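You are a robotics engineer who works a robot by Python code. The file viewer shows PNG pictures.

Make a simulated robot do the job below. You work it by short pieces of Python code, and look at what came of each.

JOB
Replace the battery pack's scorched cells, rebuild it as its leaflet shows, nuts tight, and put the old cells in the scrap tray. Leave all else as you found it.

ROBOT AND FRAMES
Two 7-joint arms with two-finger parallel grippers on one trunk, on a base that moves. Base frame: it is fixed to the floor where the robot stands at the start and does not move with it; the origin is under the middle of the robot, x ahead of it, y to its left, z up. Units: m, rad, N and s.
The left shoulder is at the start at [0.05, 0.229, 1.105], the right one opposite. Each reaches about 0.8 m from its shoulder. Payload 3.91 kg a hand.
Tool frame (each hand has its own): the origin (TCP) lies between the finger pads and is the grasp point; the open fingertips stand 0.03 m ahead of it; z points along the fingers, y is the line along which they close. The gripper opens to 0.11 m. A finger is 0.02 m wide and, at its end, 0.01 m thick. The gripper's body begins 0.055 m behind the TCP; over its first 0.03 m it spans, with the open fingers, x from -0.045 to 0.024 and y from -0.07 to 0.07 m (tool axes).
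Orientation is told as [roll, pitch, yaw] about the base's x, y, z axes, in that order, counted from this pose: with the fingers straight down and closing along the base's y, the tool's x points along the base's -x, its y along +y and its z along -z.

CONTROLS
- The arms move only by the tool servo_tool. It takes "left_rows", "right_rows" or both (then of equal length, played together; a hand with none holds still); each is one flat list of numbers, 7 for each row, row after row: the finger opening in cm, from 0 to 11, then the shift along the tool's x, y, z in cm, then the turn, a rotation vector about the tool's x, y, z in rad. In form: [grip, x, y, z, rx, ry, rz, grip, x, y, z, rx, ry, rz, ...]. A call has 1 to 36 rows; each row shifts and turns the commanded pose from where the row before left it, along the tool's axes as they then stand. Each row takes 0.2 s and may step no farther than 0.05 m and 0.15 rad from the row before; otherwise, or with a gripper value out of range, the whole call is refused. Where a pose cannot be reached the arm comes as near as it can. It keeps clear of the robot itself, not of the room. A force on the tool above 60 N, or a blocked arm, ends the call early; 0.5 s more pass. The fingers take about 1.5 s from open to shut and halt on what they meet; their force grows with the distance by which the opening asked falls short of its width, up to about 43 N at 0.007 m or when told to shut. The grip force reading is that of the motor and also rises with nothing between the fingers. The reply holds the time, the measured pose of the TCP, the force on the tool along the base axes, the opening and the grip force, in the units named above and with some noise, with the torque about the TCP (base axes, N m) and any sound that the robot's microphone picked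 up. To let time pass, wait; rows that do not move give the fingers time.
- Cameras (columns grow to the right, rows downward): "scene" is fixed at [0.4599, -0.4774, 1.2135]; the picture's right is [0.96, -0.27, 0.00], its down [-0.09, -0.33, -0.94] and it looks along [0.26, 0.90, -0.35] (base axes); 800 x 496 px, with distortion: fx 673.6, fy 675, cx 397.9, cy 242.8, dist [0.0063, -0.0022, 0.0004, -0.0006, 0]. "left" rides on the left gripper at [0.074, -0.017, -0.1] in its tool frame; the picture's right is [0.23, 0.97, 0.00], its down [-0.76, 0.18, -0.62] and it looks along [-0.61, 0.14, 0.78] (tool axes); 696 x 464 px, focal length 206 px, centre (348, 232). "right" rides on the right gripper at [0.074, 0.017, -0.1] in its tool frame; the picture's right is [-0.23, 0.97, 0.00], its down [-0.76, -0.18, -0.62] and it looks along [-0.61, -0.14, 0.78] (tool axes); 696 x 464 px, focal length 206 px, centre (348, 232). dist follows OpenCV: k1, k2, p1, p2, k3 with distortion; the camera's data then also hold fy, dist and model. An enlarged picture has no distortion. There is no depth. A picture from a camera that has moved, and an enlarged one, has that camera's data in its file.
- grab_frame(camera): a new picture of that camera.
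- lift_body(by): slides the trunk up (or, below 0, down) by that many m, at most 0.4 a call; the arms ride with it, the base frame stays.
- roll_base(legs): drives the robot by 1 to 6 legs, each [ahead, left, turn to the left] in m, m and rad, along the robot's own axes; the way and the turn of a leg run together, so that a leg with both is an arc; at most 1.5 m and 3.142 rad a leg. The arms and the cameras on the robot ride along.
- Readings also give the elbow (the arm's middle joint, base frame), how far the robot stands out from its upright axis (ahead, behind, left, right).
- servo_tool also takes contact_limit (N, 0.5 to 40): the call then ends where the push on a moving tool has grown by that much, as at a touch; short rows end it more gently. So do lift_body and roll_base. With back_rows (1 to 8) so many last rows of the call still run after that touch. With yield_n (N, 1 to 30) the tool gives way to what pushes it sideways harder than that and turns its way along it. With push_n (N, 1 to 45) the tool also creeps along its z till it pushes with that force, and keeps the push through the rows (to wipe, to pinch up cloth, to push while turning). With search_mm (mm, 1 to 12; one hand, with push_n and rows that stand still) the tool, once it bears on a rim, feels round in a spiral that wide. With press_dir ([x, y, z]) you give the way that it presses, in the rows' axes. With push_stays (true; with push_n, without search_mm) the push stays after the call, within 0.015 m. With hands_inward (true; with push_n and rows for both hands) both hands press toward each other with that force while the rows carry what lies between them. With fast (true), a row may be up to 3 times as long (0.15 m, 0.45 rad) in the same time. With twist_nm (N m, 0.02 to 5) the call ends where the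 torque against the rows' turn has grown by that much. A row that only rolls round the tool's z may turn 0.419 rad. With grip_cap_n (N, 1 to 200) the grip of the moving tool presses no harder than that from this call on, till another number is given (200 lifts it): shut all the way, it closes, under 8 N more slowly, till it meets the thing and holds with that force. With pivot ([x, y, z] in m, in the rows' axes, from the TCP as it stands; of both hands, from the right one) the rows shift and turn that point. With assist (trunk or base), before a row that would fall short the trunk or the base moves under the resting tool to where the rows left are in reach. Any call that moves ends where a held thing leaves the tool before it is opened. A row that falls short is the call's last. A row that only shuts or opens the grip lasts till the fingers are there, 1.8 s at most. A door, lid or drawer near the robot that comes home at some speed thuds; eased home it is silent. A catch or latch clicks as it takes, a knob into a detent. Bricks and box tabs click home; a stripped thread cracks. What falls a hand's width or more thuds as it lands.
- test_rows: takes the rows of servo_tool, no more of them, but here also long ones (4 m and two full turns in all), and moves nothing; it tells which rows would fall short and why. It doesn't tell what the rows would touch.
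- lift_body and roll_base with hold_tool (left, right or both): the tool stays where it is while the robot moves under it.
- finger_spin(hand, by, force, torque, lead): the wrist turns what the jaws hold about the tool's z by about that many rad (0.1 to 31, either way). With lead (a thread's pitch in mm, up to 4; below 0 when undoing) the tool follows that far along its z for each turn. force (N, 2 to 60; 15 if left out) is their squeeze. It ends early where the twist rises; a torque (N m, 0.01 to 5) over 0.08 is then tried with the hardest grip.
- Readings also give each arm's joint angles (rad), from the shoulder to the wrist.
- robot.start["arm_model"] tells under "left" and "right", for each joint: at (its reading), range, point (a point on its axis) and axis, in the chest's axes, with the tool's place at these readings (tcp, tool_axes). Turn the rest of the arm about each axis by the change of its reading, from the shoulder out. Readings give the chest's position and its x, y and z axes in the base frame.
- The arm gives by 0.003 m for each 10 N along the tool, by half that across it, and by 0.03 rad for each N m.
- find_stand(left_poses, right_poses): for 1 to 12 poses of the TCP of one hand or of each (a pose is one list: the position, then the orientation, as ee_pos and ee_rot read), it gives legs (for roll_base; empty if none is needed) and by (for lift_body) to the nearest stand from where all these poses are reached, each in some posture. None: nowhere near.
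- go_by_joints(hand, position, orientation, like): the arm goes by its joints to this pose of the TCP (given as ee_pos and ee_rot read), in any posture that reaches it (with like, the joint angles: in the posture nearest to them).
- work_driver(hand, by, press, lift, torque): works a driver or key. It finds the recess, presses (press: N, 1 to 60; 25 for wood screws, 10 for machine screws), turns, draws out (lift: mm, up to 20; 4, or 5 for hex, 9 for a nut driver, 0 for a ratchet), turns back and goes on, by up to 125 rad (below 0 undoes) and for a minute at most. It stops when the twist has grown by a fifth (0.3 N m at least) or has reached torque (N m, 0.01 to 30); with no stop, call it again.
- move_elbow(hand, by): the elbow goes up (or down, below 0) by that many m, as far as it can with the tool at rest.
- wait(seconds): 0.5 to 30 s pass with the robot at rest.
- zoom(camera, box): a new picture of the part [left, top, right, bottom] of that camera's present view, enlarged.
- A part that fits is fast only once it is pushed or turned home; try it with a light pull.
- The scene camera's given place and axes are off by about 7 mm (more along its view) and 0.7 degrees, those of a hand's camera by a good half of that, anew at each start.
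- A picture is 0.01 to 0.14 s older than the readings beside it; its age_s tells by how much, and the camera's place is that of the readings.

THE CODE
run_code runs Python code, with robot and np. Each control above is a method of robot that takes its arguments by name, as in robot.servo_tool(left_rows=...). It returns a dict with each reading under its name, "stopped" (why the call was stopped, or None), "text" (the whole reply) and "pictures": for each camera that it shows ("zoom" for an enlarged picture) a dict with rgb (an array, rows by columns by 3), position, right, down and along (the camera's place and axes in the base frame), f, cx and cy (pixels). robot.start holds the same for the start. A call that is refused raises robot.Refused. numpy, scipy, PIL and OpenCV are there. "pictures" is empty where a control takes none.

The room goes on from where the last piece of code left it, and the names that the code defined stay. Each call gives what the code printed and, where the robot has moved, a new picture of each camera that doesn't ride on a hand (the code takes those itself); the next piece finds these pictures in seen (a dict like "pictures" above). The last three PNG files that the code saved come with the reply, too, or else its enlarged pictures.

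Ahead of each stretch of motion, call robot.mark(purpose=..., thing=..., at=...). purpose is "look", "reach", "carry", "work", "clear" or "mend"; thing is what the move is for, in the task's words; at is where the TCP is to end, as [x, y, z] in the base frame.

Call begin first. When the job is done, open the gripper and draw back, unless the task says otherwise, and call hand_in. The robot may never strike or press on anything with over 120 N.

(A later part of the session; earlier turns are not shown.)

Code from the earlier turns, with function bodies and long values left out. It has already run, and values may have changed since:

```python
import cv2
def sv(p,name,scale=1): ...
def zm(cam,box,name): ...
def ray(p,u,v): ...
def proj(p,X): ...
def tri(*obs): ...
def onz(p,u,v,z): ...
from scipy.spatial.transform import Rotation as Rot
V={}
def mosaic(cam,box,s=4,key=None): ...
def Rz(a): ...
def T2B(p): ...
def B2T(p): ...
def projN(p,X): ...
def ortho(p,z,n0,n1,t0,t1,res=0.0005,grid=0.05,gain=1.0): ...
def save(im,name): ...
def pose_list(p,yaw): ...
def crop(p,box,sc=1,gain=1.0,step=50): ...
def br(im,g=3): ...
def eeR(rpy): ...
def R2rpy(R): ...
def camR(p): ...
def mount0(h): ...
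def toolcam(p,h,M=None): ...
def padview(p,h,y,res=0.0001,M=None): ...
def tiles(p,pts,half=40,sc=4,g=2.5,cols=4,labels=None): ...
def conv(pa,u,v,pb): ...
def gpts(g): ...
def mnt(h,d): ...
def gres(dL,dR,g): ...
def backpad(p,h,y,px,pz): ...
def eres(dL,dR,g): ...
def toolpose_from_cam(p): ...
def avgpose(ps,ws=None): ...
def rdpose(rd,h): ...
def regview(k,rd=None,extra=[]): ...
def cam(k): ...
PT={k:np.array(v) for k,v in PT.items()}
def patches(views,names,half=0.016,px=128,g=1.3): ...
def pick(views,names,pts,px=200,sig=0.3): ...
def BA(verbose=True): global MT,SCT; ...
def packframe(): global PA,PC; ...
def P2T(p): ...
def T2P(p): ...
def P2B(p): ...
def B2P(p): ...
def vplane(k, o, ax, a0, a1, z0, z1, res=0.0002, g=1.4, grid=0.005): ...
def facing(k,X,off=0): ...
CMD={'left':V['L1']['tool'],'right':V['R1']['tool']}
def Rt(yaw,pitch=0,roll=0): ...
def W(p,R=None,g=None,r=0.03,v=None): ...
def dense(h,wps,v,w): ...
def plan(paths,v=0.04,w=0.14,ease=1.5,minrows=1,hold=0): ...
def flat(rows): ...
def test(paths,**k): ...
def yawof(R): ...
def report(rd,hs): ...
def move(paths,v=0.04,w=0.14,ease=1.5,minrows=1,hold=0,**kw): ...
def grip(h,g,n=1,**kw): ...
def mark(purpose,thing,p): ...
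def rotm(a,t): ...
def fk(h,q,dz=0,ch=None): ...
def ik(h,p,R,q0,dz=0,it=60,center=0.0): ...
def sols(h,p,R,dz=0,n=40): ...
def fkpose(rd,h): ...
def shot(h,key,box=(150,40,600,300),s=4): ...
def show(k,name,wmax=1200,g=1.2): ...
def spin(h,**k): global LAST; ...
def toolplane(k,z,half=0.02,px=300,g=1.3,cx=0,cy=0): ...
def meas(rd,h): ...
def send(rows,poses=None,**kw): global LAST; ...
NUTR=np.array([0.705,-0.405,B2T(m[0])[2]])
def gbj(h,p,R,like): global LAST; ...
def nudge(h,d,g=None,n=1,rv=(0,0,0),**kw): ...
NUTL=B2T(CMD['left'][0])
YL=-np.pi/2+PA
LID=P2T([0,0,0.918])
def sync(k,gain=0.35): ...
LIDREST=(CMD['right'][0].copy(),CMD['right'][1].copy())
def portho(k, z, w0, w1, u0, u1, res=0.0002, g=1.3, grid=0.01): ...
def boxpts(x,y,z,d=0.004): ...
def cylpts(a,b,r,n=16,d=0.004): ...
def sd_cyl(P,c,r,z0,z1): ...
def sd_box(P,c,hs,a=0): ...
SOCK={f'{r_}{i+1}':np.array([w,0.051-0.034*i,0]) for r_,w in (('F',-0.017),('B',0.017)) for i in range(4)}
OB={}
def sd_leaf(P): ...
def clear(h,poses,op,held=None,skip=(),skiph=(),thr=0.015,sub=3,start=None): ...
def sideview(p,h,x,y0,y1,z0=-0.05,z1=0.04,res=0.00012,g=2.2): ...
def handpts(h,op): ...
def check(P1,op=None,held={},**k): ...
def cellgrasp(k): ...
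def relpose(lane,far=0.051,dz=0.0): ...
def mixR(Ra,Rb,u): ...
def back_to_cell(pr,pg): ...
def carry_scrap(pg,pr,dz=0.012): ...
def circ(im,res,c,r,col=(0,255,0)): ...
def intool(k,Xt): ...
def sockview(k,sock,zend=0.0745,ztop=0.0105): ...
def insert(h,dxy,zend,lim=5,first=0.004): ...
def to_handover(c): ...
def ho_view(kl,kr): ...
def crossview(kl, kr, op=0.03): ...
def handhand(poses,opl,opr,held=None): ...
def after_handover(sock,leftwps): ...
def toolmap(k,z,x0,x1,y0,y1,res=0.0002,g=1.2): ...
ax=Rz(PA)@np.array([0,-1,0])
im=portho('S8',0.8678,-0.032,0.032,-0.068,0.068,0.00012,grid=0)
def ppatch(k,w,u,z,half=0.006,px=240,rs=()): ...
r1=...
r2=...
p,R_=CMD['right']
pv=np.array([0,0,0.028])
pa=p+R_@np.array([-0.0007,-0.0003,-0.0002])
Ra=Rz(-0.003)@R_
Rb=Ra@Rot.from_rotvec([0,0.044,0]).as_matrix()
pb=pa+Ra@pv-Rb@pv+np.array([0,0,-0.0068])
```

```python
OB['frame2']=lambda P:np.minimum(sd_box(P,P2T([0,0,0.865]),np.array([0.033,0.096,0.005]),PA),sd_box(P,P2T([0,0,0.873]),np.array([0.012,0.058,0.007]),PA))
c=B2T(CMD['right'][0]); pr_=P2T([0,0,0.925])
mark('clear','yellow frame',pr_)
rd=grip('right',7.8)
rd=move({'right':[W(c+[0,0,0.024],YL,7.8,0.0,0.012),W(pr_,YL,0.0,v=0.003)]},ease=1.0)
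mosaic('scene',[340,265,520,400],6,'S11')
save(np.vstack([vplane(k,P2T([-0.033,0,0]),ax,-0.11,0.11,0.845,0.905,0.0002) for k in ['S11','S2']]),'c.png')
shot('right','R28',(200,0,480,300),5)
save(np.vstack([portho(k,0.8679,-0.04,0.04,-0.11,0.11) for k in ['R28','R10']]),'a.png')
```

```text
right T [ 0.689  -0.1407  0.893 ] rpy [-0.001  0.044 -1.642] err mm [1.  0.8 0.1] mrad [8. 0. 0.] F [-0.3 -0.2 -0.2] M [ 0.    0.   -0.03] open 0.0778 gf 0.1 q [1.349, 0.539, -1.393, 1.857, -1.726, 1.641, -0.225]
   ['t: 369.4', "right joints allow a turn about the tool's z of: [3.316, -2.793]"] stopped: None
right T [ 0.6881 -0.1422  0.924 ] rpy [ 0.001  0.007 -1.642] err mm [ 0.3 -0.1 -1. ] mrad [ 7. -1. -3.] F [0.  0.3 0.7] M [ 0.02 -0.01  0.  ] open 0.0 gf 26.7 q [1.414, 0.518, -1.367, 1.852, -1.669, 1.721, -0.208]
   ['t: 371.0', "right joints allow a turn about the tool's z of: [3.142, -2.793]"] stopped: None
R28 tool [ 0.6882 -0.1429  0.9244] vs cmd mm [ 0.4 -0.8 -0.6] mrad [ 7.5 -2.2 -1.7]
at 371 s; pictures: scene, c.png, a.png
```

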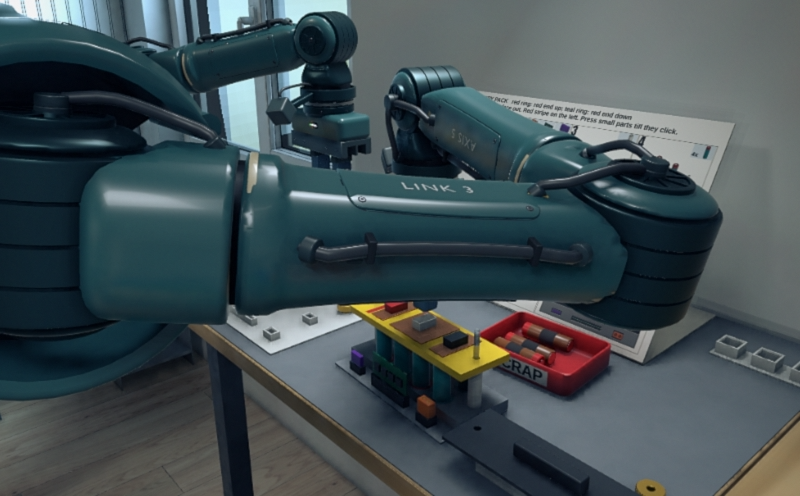

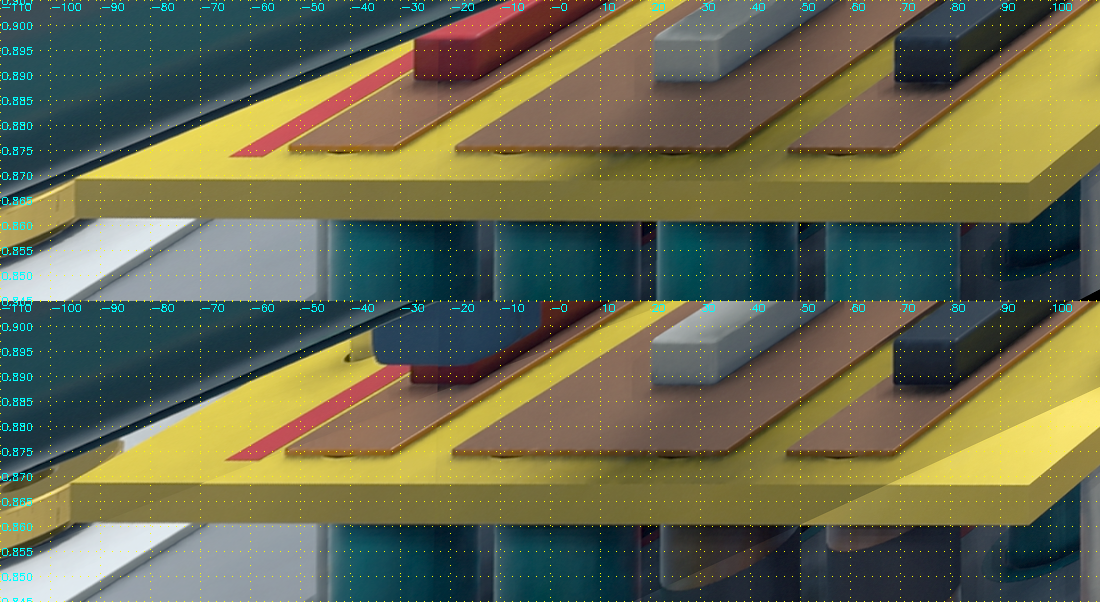

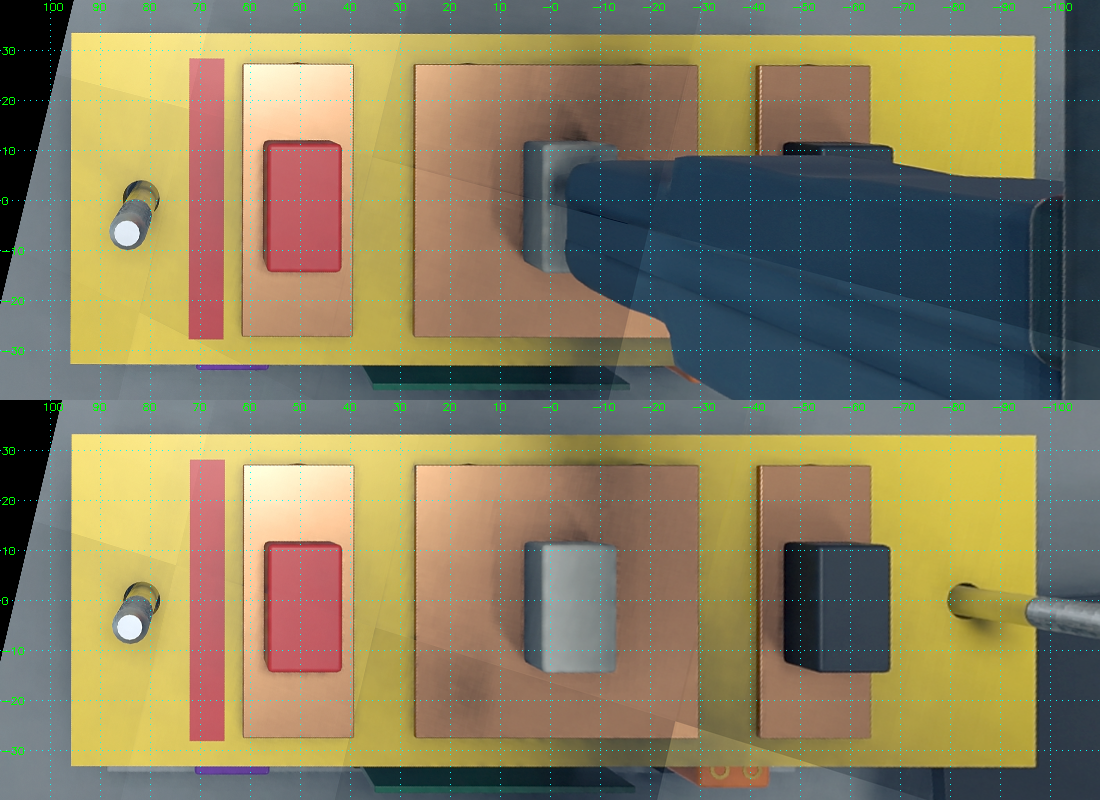

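```python
mark('work','middle link',P2T([0,0,0.909]))
rd=move({'right':[W(P2T([0,0,0.912]),YL,None,0,0.005),W(P2T([0,0,0.900]),YL,v=0.0015)]},ease=0.5,contact_limit=22)
print(rd['text'][-400:])
mosaic('scene',[340,265,520,400],6,'S12')
save(np.vstack([vplane(k,P2T([-0.033,0,0]),ax,-0.11,0.11,0.845,0.905,0.0002) for k in ['S12','S11']]),'c.png')
```

```text
right T [ 0.6884 -0.142   0.9124] rpy [ 0.003  0.005 -1.642] err mm [ 0.6  0.  -0.2] mrad [ 5. -3. -3.] F [0.5 0.3 3.8] M [-0.   -0.01  0.01] open 0.0 gf 27.5 q [1.393, 0.52, -1.382, 1.852, -1.693, 1.702, -0.211]
   ['t: 373.9', "right joints allow a turn about the tool's z of: [3.142, -2.793]", "stopped in row 12 (right hand): the force on the tool changed by as much as was asked; the commanded pose now lies on the row's line, as far along as the tool got"] stopped: stopped in row 12 (right hand): the force on the tool changed by as much as was asked; the commanded pose now lies on the row's line, as far along as the tool got
up): [-0.329, 0.174]
robot x, y, heading: [0.2695, 0.0641, 0.409]
stands out: [0.505, 0.295, 0.462, 0.427]
chest position: [0.265, 0.0636, 1.1094]
chest axes: [[0.9175, 0.3978, 0.0003], [-0.3978, 0.9175, 0.0001], [-0.0002, -0.0002, 1.0]]
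stopped in row 12 (right hand): the force on the tool changed by as much as was asked; the commanded pose now lies on the row's line, as far along as the tool got
at 374 s; pictures: scene, c.png
```

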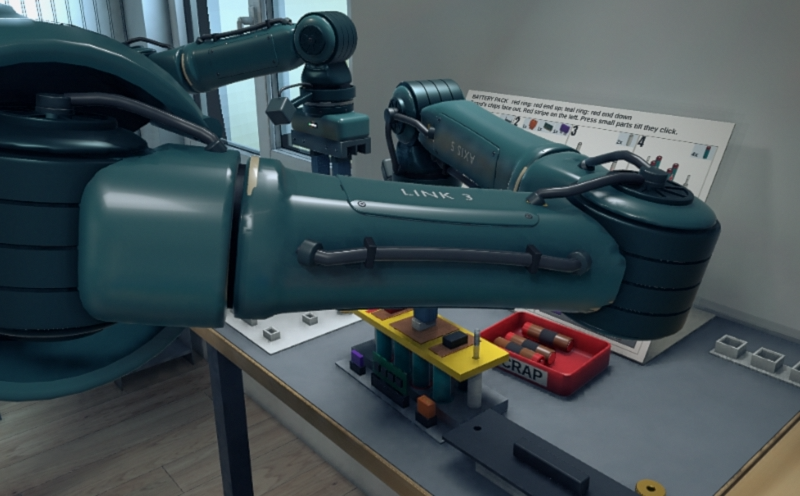

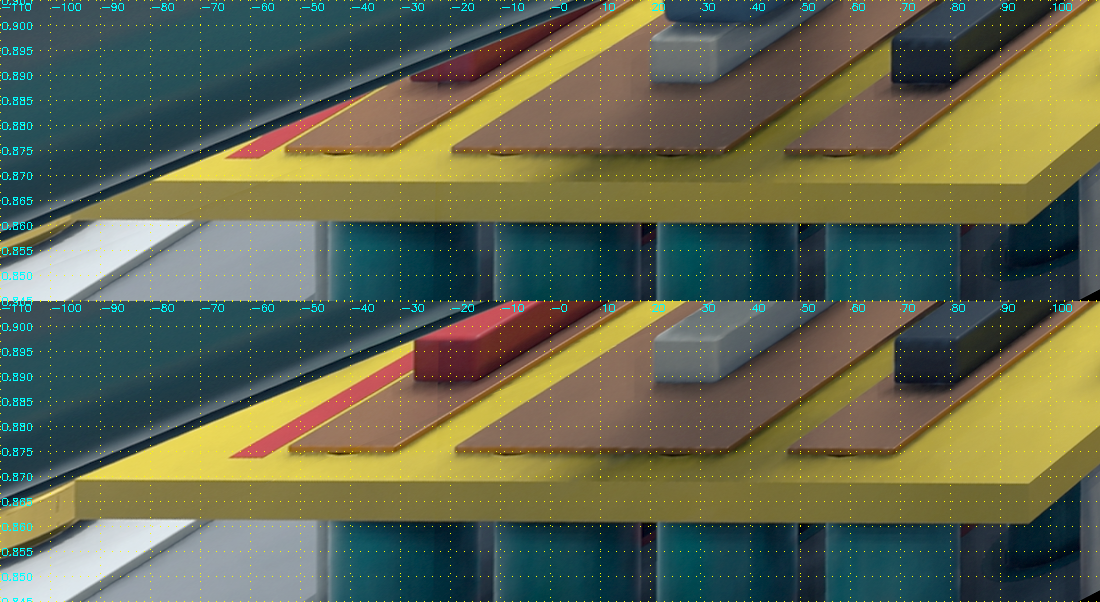

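```python
c=B2T(CMD['right'][0]); BLK=B2T(LIDREST[0])
P1={'right':[W(c+[0,0,0.05],YL,3.0,0.025),W(BLK+[0.002,0.008,0.095],-np.pi/2,None,0.04),W(BLK+[0,0,0.028],-np.pi/2,v=0.025)]}
if check(P1,op=3.0):
    mark('reach','lid',BLK)
    rd=move(P1)
    shot('right','R29',(200,0,480,300),5)
    save(np.vstack([ortho(cam(k),0.827,0.595,0.685,-0.455,-0.24,0.0002,grid=0.01,gain=1.6) for k in ['R29','R9']]),'a.png')
```

```text
10 rows; every row is in reach
  clear right {'finger-frame2': (7.1, 0)}
right T [ 0.6402 -0.3488  0.8858] rpy [ 0.     0.013 -1.575] err mm [ 0.6 -0.8 -2.5] mrad [13. -0. -4.] F [ 0.2  0.8 -0.5] M [-0.01  0.    0.01] open 0.0298 gf 0.1 q [1.288, 1.216, -1.365, 2.119, -1.679, 1.56, -0.693]
   ['t: 376.3', "right joints allow a turn about the tool's z of: [3.665, -2.269]"] stopped: None
R29 tool [ 0.6391 -0.3489  0.8855] vs cmd mm [-0.5 -0.9 -2.8] mrad [12.2 -1.3 -3.5]
at 376 s; pictures: scene, a.png
```

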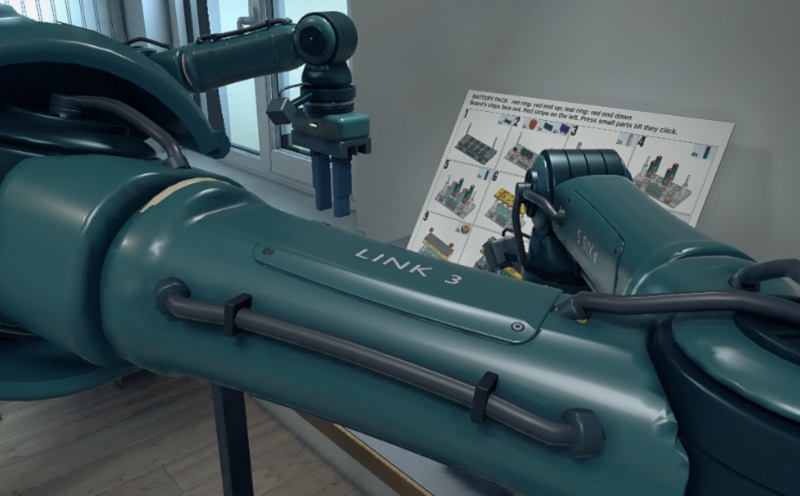

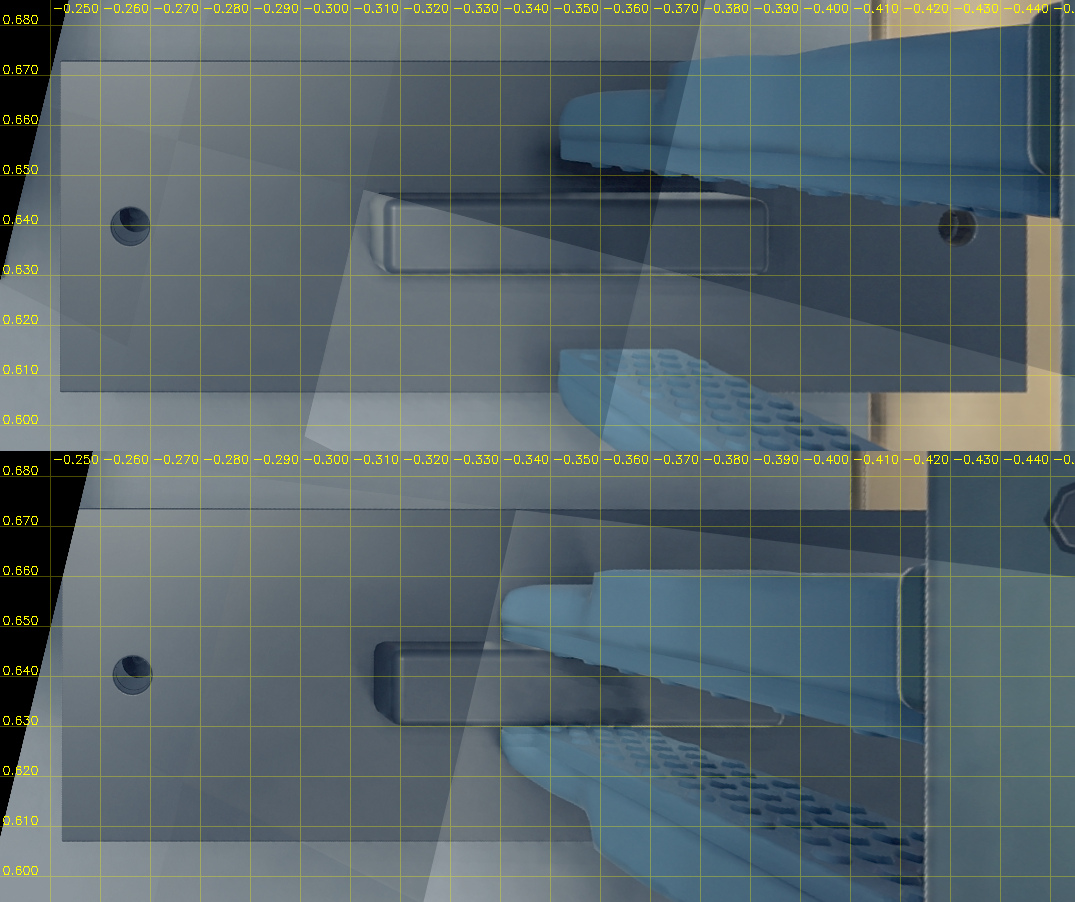

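```python
sync('R29',0.85)
rd=move({'right':[W([0.6396,-0.3482,0.8608],-np.pi/2)]},v=0.012)
rd=grip('right',0.0)
shot('right','R30',(200,0,480,300),5)
del OB['lid']
HL=np.vstack([boxpts((-0.096,0.096),(-0.033,0.033),(0.0325,0.036),0.006),cylpts((0.082,0,0.036),(0.082,0,0.051),0.0075),cylpts((-0.082,0,0.036),(-0.082,0,0.051),0.0075)])
c=B2T(CMD['right'][0]); hvL=P2T([0,0,0.955])
P1={'right':[W(c+[0,0,0.118],-np.pi/2,None,0.025),W(hvL+[0,0,0.022],YL,None,0.012),W(hvL,YL,v=0.012)]}
if check(P1,op=1.4,held={'right':HL},skiph=['table']):
    mark('carry','lid',LID)
    rd=move(P1)
    shot('right','R31',(200,0,480,300),5)
    sp=intool('R31',PT['PL']); print(sp,intool('R31',PT['PR']))
    save(np.hstack([toolplane('R31',0.0325,0.01,300,1.8,cx=0.082),toolplane('R31',sp[2],0.01,300,1.8,cx=0.082),toolplane('R8',0.0325,0.01,300,1.8,cx=0.082)]),'a.png')
    save(np.vstack([toolmap('R31',0.0325,-0.07,0.1,-0.037,0.037,g=1.8),toolmap('R8',0.0325,-0.07,0.1,-0.037,0.037,g=1.8)]),'b.png')
    sv(robot.zoom(camera='scene',box=[420,280,530,370])['pictures']['zoom'],'c.png')
```

```text
right T [ 0.639  -0.3466  0.8607] rpy [ 0.003 -0.002 -1.566] err mm [-0.6  1.6 -0.1] mrad [-2. -3.  5.] F [-0.7  0.1  0.5] M [-0.04  0.02 -0.02] open 0.0298 gf 0.2 q [1.241, 1.201, -1.395, 2.108, -1.742, 1.517, -0.691]
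   ['t: 377.6', "right joints allow a turn about the tool's z of: [3.665, -2.269]"] stopped: None
right T [ 0.6389 -0.3466  0.8606] rpy [ 0.003 -0.002 -1.566] err mm [-0.7  1.6 -0.2] mrad [-2. -3.  5.] F [-1.1  0.4 -0.5] M [ 0.02  0.   -0.01] open 0.0129 gf 43.0 q [1.241, 1.201, -1.395, 2.108, -1.742, 1.517, -0.691]
   ['t: 378.3', "right joints allow a turn about the tool's z of: [3.665, -2.269]"] stopped: None
R30 tool [ 0.6386 -0.3474  0.8603] vs cmd mm [-1.   0.8 -0.5] mrad [-1.3 -2.4  4.6]
11 rows; every row is in reach
  clear right {'held-frame2': (15.0, 1), 'held-PL': (5.8, 10), 'held-PR': (5.8, 10)}
right T [ 0.6883 -0.1401  0.9533] rpy [ 0.003 -0.005 -1.633] err mm [ 0.5  1.9 -1.7] mrad [-5. -3.  6.] F [0.4 0.4 0. ] M [0.   0.01 0.01] open 0.0129 gf 42.9 q [1.545, 0.513, -1.433, 1.847, -1.562, 1.702, -0.194]
   ['t: 380.8', "right joints allow a turn about the tool's z of: [3.142, -2.793]"] stopped: None
R31 tool [ 0.6875 -0.1407  0.9537] vs cmd mm [-0.3  1.3 -1.3] mrad [-5.  -2.7  5.9]
[0.081  0.0007 0.0529] [-0.0831 -0.0003  0.0538]
at 381 s; pictures: scene, a.png, b.png, c.png
```

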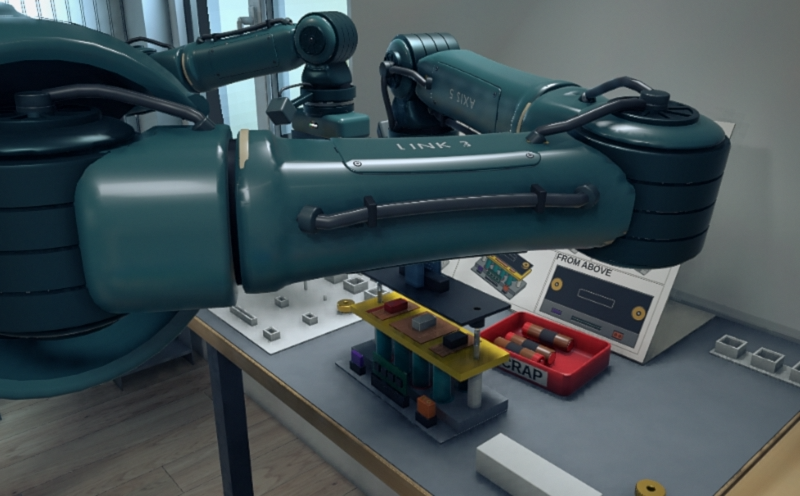

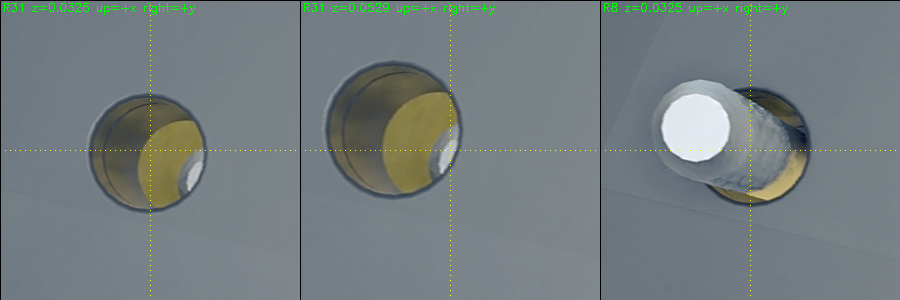

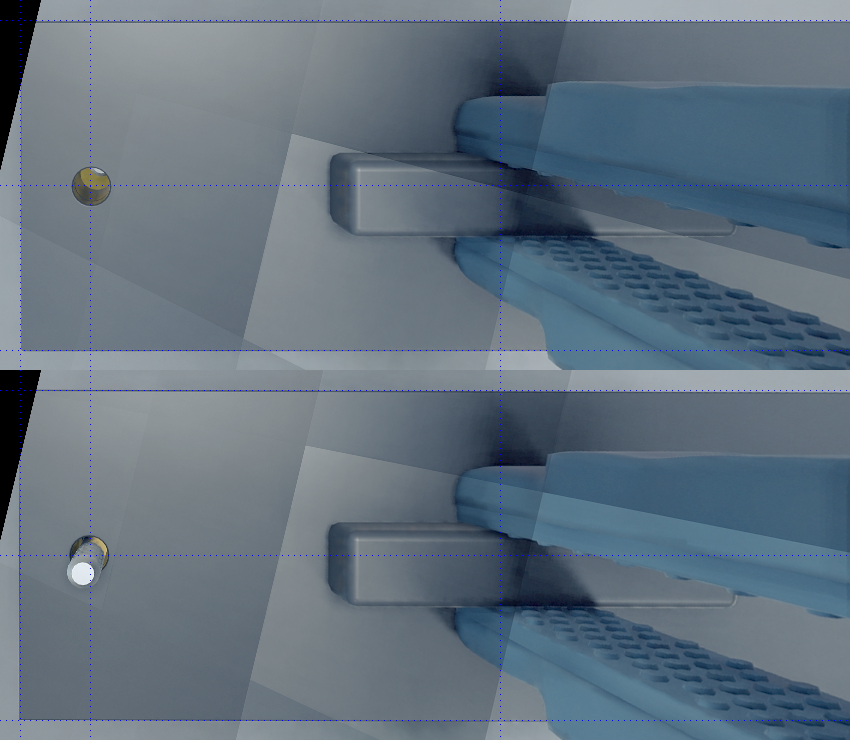

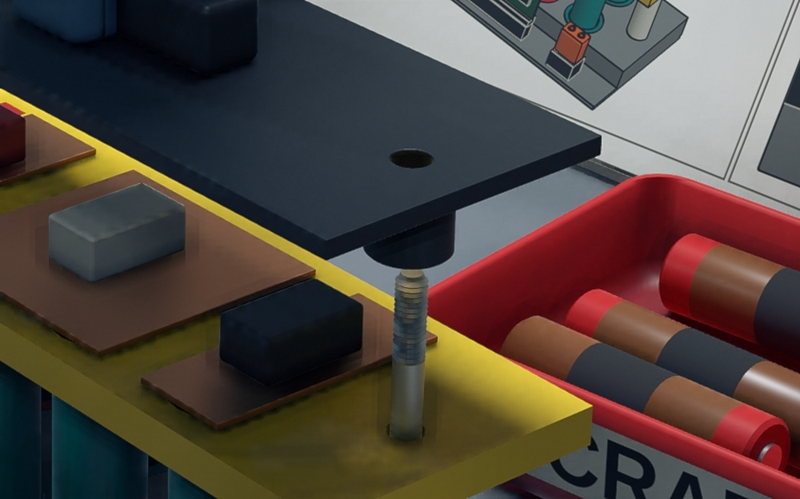

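```python
p,R_=CMD['right']; p1=B2T(p+R_@np.array([-0.001,0.0005,0])); R1_=R_@Rot.from_rotvec([0,0,0.008]).as_matrix()
rd=move({'right':[W(p1-[0,0,0.0005],R1_,None,0.0005,0.001),W(p1-[0,0,0.007],R1_,None,0,0.002),W([p1[0],p1[1],0.924],R1_,None,0),W([p1[0],p1[1],0.914],R1_,v=0.002)]},v=0.004,ease=0.5,contact_limit=5)
print(B2T(CMD['right'][0]))
mosaic('scene',[340,265,520,400],6,'S13')
save(np.vstack([vplane(k,P2T([-0.033,0,0]),ax,-0.11,0.11,0.85,0.905,0.0002) for k in ['S13','S1b']]),'c.png')
```

```text
right T [ 0.6882 -0.143   0.9327] rpy [ 0.003 -0.006 -1.643] err mm [-0.   0.1 -0.7] mrad [-6. -3.  4.] F [-0.9  0.2 -2. ] M [-0.04  0.01  0.01] open 0.0129 gf 42.9 q [1.51, 0.518, -1.456, 1.847, -1.602, 1.672, -0.195]
   ['t: 383.3', "right joints allow a turn about the tool's z of: [3.142, -2.793]", "stopped in row 10 (right hand): the force on the tool changed by as much as was asked; the commanded pose now lies on the row's line, as far along as the tool got"] stopped: stopped in row 10 (right hand): the force on the tool changed by as much as was asked; the commanded pose now lies on the row's line, as far along as the tool got
[ 0.6882 -0.143   0.9334]
at 383 s; pictures: scene, c.png
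```

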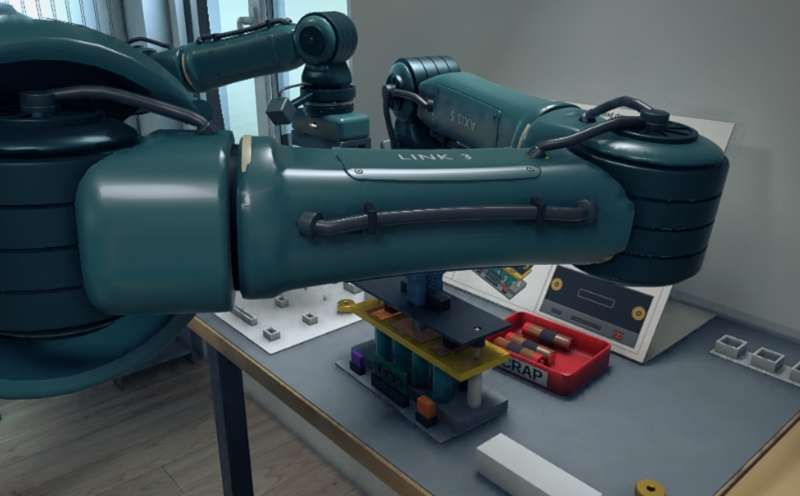

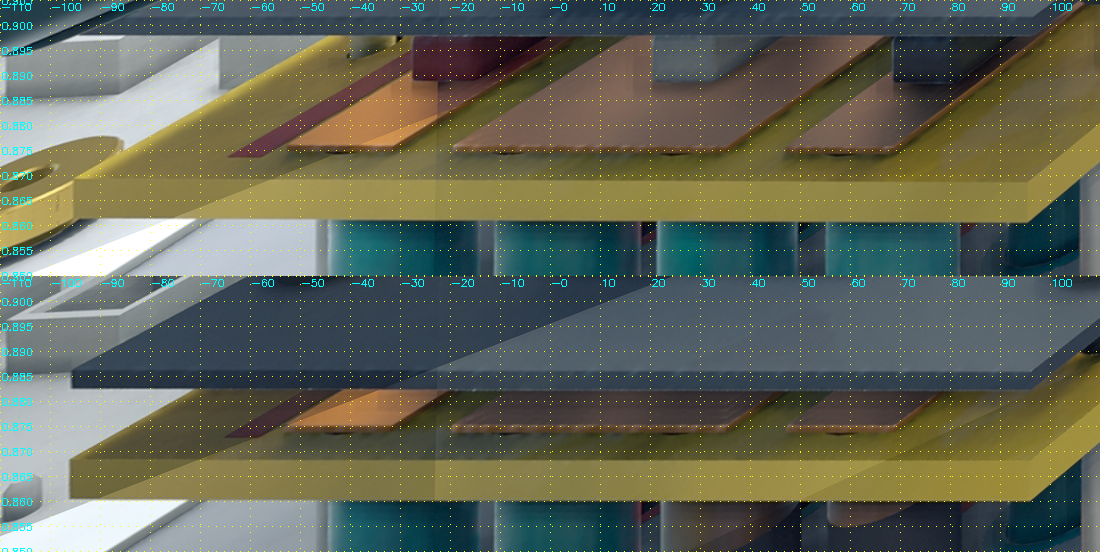

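```python
shot('right','R32',(280,0,420,90),6); shot('left','L16',(0,20,300,160),6)
def ppatch(k,w,u,z,half=0.006,px=240,rs=(),g=1.8):
    res=2*half/px; im=portho(k,z,w-half+res/4,w+half,u-half+res/4,u+half,res,g,0)
    im[px//2,::5]=(0,255,255); im[::5,px//2]=(0,255,255)
    for r_ in rs: circ(im,res,(0,0),r_)
    cv2.putText(im,f'{k} z={z:.4f}',(2,11),0,0.4,(255,0,0),1); im[0]=0; im[:,0]=0
    return im
save(np.hstack([ppatch('R32',0,0.082,0.9006,px=360),ppatch('L16',0,0.082,0.9006,px=360),ppatch('S13',0,-0.082,0.9006,px=360)]),'a.png')
sv(robot.zoom(camera='scene',box=[420,290,530,380])['pictures']['zoom'],'c.png')
```

```text
R32 tool [ 0.6884 -0.1425  0.9339] vs cmd mm [0.2 0.5 0.5] mrad [-6.  -2.5  6.4]
L16 tool [0.7304 0.0806 0.9701] vs cmd mm [-0.7  0.7  0.1] mrad [ 0.9  2.3 -2.6]
at 383 s; pictures: a.png, c.png
```

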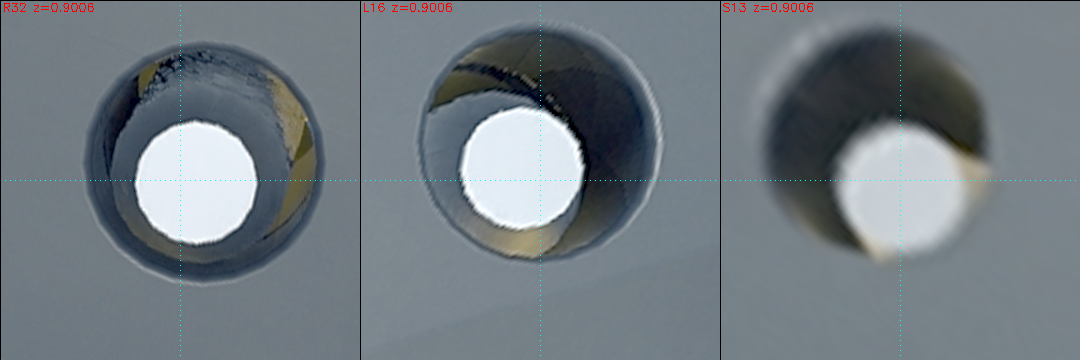

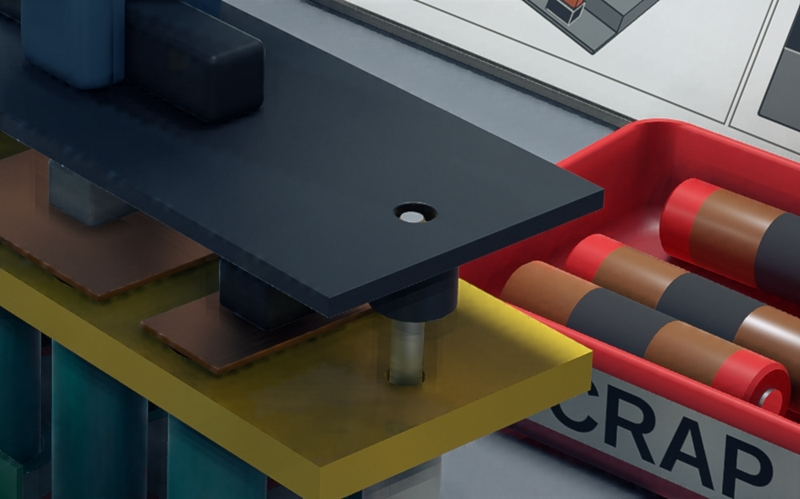

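```python
p,R_=CMD['right']; p1=B2T(p+R_@np.array([0.0002,-0.0009,-0.0003]))
rd=move({'right':[W(p1,R_,None,0.0,0.001),W(p1-[0,0,0.004],R_,None,0,0.0015),W([p1[0],p1[1],0.924],R_,None,0),W([p1[0],p1[1],0.914],R_,v=0.002)]},v=0.003,ease=0.01,contact_limit=6)
print(B2T(CMD['right'][0]))
mosaic('scene',[340,265,520,400],6,'S13')
save(np.vstack([vplane(k,P2T([-0.033,0,0]),ax,-0.11,0.11,0.85,0.905,0.0002) for k in ['S13','S1b']]),'c.png')
```

```text
right T [ 0.6862 -0.1418  0.9316] rpy [ 0.005 -0.006 -1.643] err mm [-1.2  1.  -0.4] mrad [-6. -5.  4.] F [ 1.   0.7 -0.9] M [ 0.03 -0.01  0.01] open 0.0129 gf 42.9 q [1.506, 0.522, -1.457, 1.854, -1.606, 1.669, -0.19]
   ['t: 384.9', "right joints allow a turn about the tool's z of: [3.142, -2.793]", "stopped in row 5 (right hand): the force on the tool changed by as much as was asked; the commanded pose now lies on the row's line, as far along as the tool got"] stopped: stopped in row 5 (right hand): the force on the tool changed by as much as was asked; the commanded pose now lies on the row's line, as far along as the tool got
[ 0.6873 -0.1428  0.932 ]
at 385 s; pictures: scene, c.png
```

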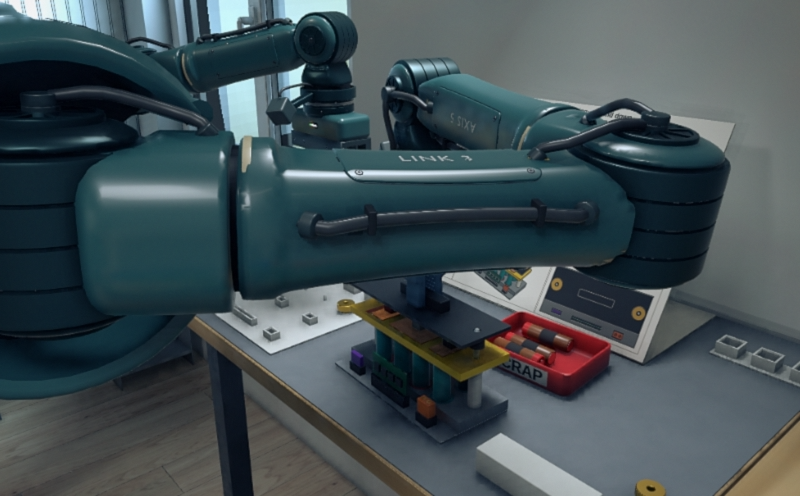

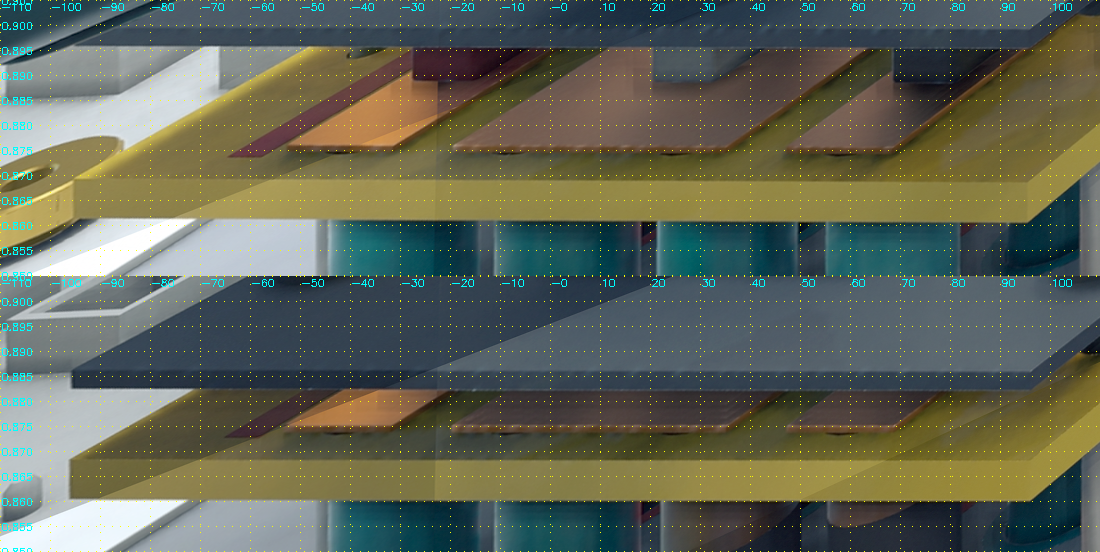

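```python
shot('right','R33',(280,0,420,90),6); shot('left','L17',(0,20,300,160),6)
save(np.hstack([ppatch('R33',0,0.082,0.8997,px=360),ppatch('L17',0,0.082,0.8997,px=360),ppatch('S13',0,-0.082,0.8997,px=360)]),'a.png')
z=robot.zoom(camera='scene',box=[430,305,520,375])['pictures']['zoom']; save(br(z['rgb'],2),'c.png')
show('L17','b.png',900,1.6)
```

```text
R33 tool [ 0.6869 -0.1425  0.9316] vs cmd mm [-0.5  0.3 -0.4] mrad [-5.  -3.1  4.4]
L17 tool [0.7303 0.0807 0.9701] vs cmd mm [-0.7  0.8  0.1] mrad [ 0.8  2.3 -2.7]
at 385 s; pictures: a.png, c.png, b.png
```

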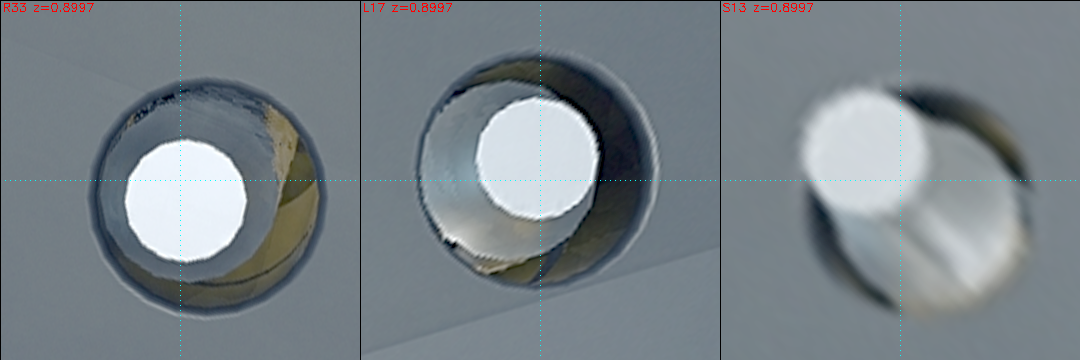

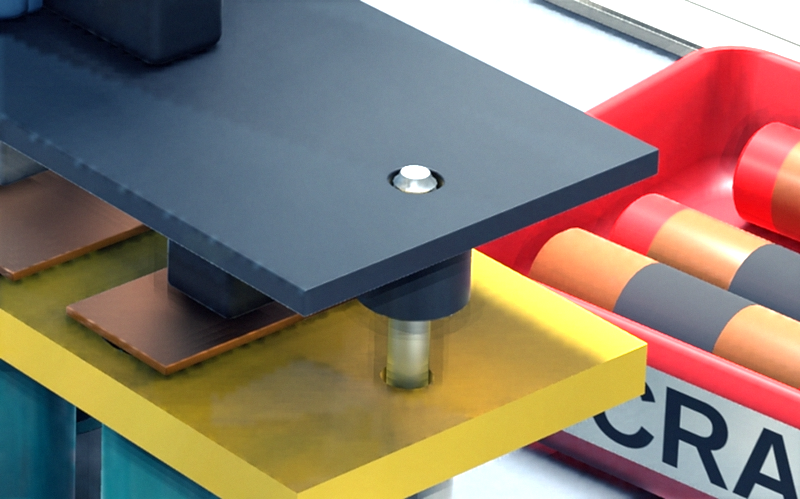

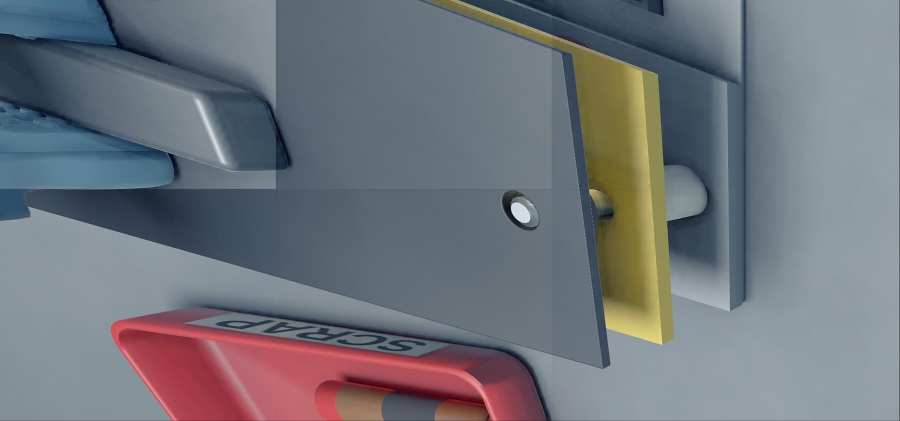

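```python
mark('mend','lid',LID)
p,R_=CMD['right']; p1=B2T(p+R_@np.array([0.0008,0.0003,-0.0004]))
rd=move({'right':[W(p1,R_,None,0.0,0.001),W(p1-[0,0,0.004],R_,None,0,0.0015),W([p1[0],p1[1],0.924],R_,None,0),W([p1[0],p1[1],0.914],R_,v=0.002)]},v=0.003,ease=0.01,contact_limit=8)
print(B2T(CMD['right'][0]))
mosaic('scene',[340,265,520,400],6,'S13')
save(np.vstack([vplane(k,P2T([-0.033,0,0]),ax,-0.11,0.11,0.85,0.905,0.0002) for k in ['S13','S1b']]),'c.png')
```

```text
right T [ 0.6876 -0.1415  0.9187] rpy [ 0.006 -0.003 -1.645] err mm [-0.1  0.5  4.7] mrad [-3. -6.  2.] F [-0.4  0.1  7.4] M [0.02 0.05 0.03] open 0.0129 gf 43.5 q [1.482, 0.52, -1.473, 1.85, -1.635, 1.646, -0.192]
   ['t: 387.2', "right joints allow a turn about the tool's z of: [3.142, -2.793]"] stopped: None
[ 0.6877 -0.142   0.914 ]
at 387 s; pictures: scene, c.png
```

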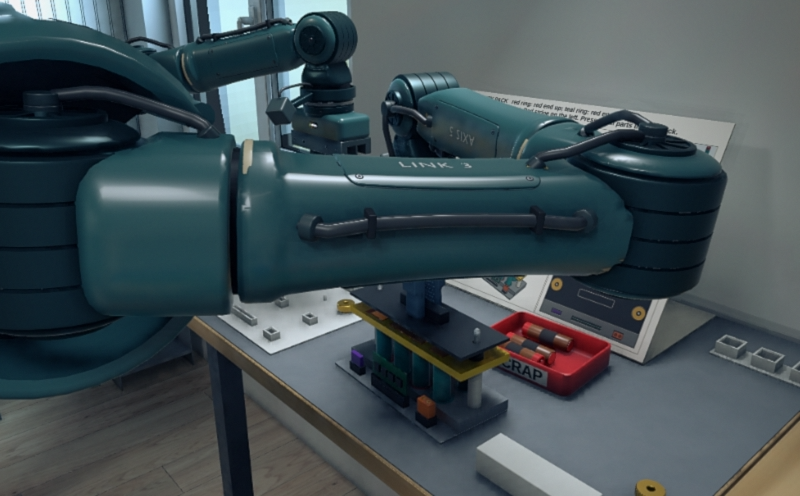

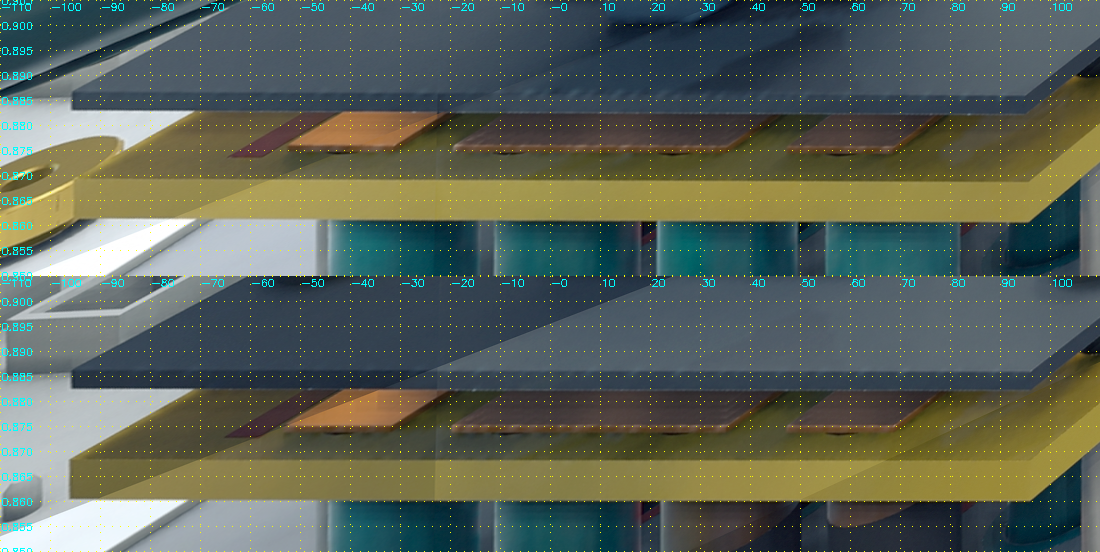

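```python
OB['lid2']=lambda P:np.minimum(sd_box(P,P2T([0,0,0.884]),np.array([0.033,0.096,0.002]),PA),sd_box(P,P2T([0,0,0.892]),np.array([0.007,0.035,0.008]),PA))
OB['block']=lambda P:sd_box(P,np.array([0.6396,-0.336,0.811]),np.array([0.017,0.056,0.013]))
c=B2T(CMD['right'][0]); Rc=CMD['right'][1]
mark('clear','lid',c+[0,0,0.06])
rd=move({'right':[W(c+[0,0,0.005],Rc,3.6)]},ease=0.01,minrows=2)
c=B2T(CMD['right'][0])
P1={'right':[W(c+[0,0,0.055],Rc,None,0.025),W(NUTR+[0,0.01,0.13],-0.4,None,0.05),W(NUTR+[0,0,0.03],-0.3,v=0.025)],
    'left':[W(NUTL+[0,0,0.07],0.0,3.6,0.03),W(NUTL+[0,0,0.03],0.0,v=0.025)]}
rows,poses=plan(P1); handhand(poses,3.6,3.6)
if check(P1):
    mark('reach','nuts',NUTL)
    rd=move(P1)
    shot('right','R34',(280,110,420,230),6); shot('left','L18',(280,110,420,230),6)
    save(np.hstack([toolplane('R34',0.0203+B2T(V['R34']['tool'][0])[2]-NUTR[2],0.02,400),toolplane('L18',0.0197+B2T(V['L18']['tool'][0])[2]-NUTL[2],0.02,400)]),'a.png')
```

```text
right T [ 0.6865 -0.1404  0.918 ] rpy [ 0.006 -0.003 -1.645] err mm [-1.2  1.6 -1. ] mrad [-3. -6.  2.] F [-0.8  0.6 -0.5] M [ 0.01 -0.02 -0.01] open 0.036 gf 0.1 q [1.484, 0.524, -1.471, 1.857, -1.634, 1.648, -0.19]
   ['t: 387.9', "right joints allow a turn about the tool's z of: [3.142, -2.793]"] stopped: None
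  hand-hand [40, 42, 63, 85, 110, 138, 170, 204, 241, 278, 307, 315, 318, 320, 321]
15 rows; every row is in reach
  clear right {'finger-frame2': (14.1, 0), 'finger-lid2': (6.8, 0)}
  clear left {}
right T [ 0.705  -0.4041  0.8622] rpy [-0.005 -0.004 -0.301] err mm [-0.   0.9 -0.8] mrad [-6. -2. -1.] F [-0.5  0.7  0.2] M [-0.03  0.01 -0.02] open 0.036 gf 0.1 q [1.328, 1.152, -1.447, 1.789, -1.693, 1.497, -2.224]
left T [0.7306 0.0619 0.8648] rpy [ 0.001  0.003 -0.002] err mm [-0.4  2.  -0.1] mrad [ 1.  3. -2.] F [-0.2  0.1  0.5] M [-0.    0.01  0.03] open 0.0357 gf 0.0 q [1.328, 0.585, -1.431, 1.723, 1.372, -1.607, 1.138]
   ['t: 391.4', "left joints allow a turn about the tool's z of: [4.014, -1.92]", "right joints allow a turn about the tool's z of: [5.236, -0.698]"] stopped: None
R34 tool [ 0.7056 -0.4041  0.8631] vs cmd mm [0.6 0.9 0.1] mrad [-5.4 -1.4 -0.2]
L18 tool [0.7305 0.0619 0.8651] vs cmd mm [-0.6  2.   0.2] mrad [ 1.7  2.4 -1.3]
at 391 s; pictures: scene, a.png
```

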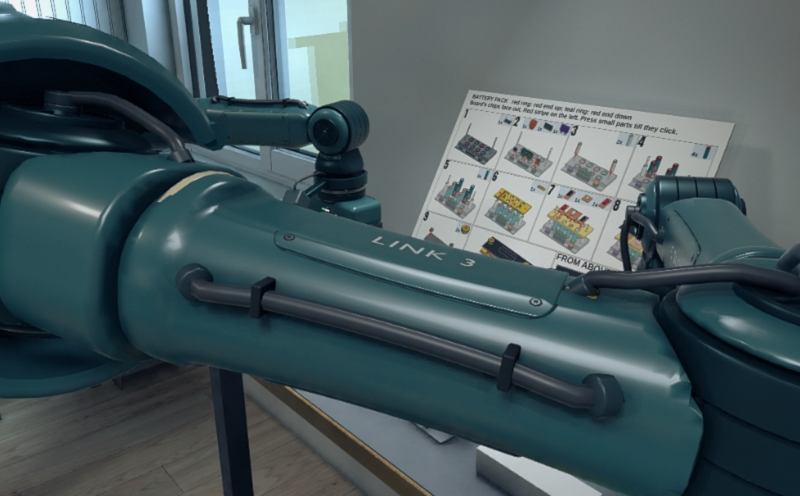

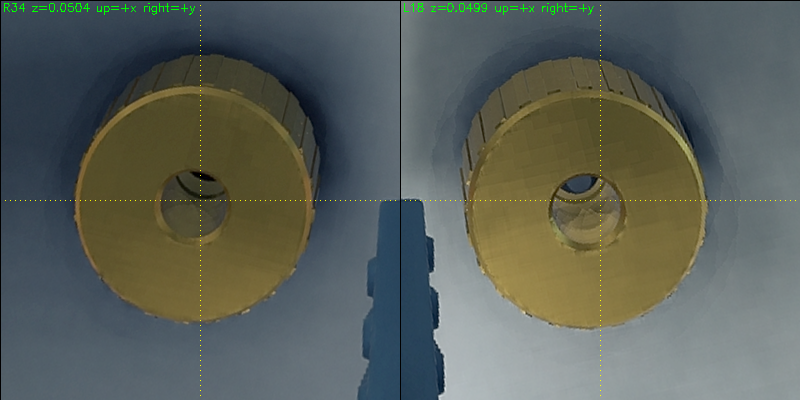

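```python
sync('R34',1.0); sync('L18',1.0)
def off(h,d): p,R_=CMD[h]; return B2T(p+R_@np.array(d))
tr=off('right',[-0.0006,-0.0007,0.0301]); tl=off('left',[-0.0011,-0.0013,0.0302])
rd=move({'right':[W(tr,-0.3)],'left':[W(tl,0.0)]},v=0.012)
rd=send({'left':np.array([[0,0,0,0,0,0,0.]]),'right':np.array([[0,0,0,0,0,0,0.]])})
HN=cylpts((0,0,0.020),(0,0,0.033),0.012)
hvN=np.array([PT['PL'][0],PT['PL'][1],0.9003+0.0335+0.004])
P1={'left':[W(tl+[0,0,0.012],0.0,None,0,0.012),W(tl+[0,-0.003,0.115],0.0,None,0.04),W(hvN+[0,0,0.02],-0.5,None,0.012),W(hvN,-0.5,v=0.012)],
    'right':[W(tr+[0,0,0.07],-0.3,None,0.04),W([0.69,-0.35,0.96],-0.5)]}
if check(P1,op=2.3,held={'left':HN,'right':HN},skiph=['table']):
    mark('carry','left nut',hvN-[0,0,0.014])
    rd=move(P1)
    shot('left','L19',(200,0,480,260),5); show('L19','b.png',800)
    save(np.hstack([toolplane('L19',0.0197,0.02,400)]),'a.png')
    save(patches(['L19'],['PR','lidBL','lidFR','mFR'],0.012,200),'c.png')
```

```text
right T [ 0.7056 -0.4056  0.8341] rpy [ 0.002  0.003 -0.299] err mm [-0.4 -0.6  1.1] mrad [3. 2. 1.] F [ 0.8 -0.1  0.3] M [ 0.03 -0.   -0.02] open 0.036 gf 0.0 q [1.276, 1.141, -1.464, 1.758, -1.719, 1.435, -2.241]
left T [0.7306 0.0611 0.8346] rpy [ 0.001  0.003 -0.002] err mm [-0.9  0.5 -0.3] mrad [ 1.  3. -2.] F [-0.3  1.5  0.2] M [ 0.   -0.01  0.03] open 0.0357 gf 0.1 q [1.302, 0.576, -1.484, 1.7, 1.34, -1.541, 1.134]
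   ['t: 392.8', "left joints allow a turn about the tool's z of: [4.014, -1.92]", "right joints allow a turn about the tool's z of: [5.236, -0.698]"] stopped: None
left T [0.7306 0.0611 0.8347] rpy [ 0.001  0.003 -0.002] err mm [-0.9  0.5 -0.2] mrad [ 1.  3. -2.] F [ 1.1  0.  -0.6] M [-0.04  0.02  0.01] open 0.0221 gf 42.3 q [1.3, 0.576, -1.484, 1.7, 1.34, -1.541, 1.134]
right T [ 0.7057 -0.4057  0.8341] rpy [ 0.002  0.003 -0.299] err mm [-0.3 -0.6  1.1] mrad [3. 2. 1.] F [-0.3  0.3  0.8] M [-0.01 -0.03 -0.01] open 0.0224 gf 42.8 q [1.276, 1.141, -1.464, 1.758, -1.719, 1.435, -2.239]
   ['t: 393.5', "left joints allow a turn about the tool's z of: [4.014, -1.92]", "right joints allow a turn about the tool's z of: [5.236, -0.698]"] stopped: None
10 rows; every row is in reach
  clear left {'finger-table': (5.7, 0), 'finger-PL': (11.1, 9), 'held-PL': (10.0, 9)}
  clear right {'finger-table': (4.5, 0)}
left T [ 0.6945 -0.0612  0.9386] rpy [ 0.002 -0.004 -0.505] err mm [ 1.2 -1.1  0.8] mrad [-0. -4. -5.] F [ 0.1  0.4 -1. ] M [-0.01 -0.02 -0.03] open 0.0221 gf 42.9 q [1.461, 0.255, -1.393, 1.67, 1.473, -1.728, 0.913]
right T [ 0.6905 -0.3498  0.9592] rpy [ 0.005  0.002 -0.498] err mm [ 0.5  0.2 -0.8] mrad [ 5. -1.  2.] F [-0.2  0.2 -0.2] M [-0.03  0.    0.04] open 0.0224 gf 43.1 q [1.504, 1.089, -1.372, 1.913, -1.55, 1.712, -1.838]
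   ['t: 395.9', "left joints allow a turn about the tool's z of: [3.84, -2.094]", "right joints allow a turn about the tool's z of: [4.712, -1.047]"] stopped: None
L19 tool [ 0.6933 -0.0606  0.938 ] vs cmd mm [-0.1 -0.4  0.2] mrad [-0.3 -4.1 -4.4]
at 396 s; pictures: scene, b.png, a.png, c.png
```

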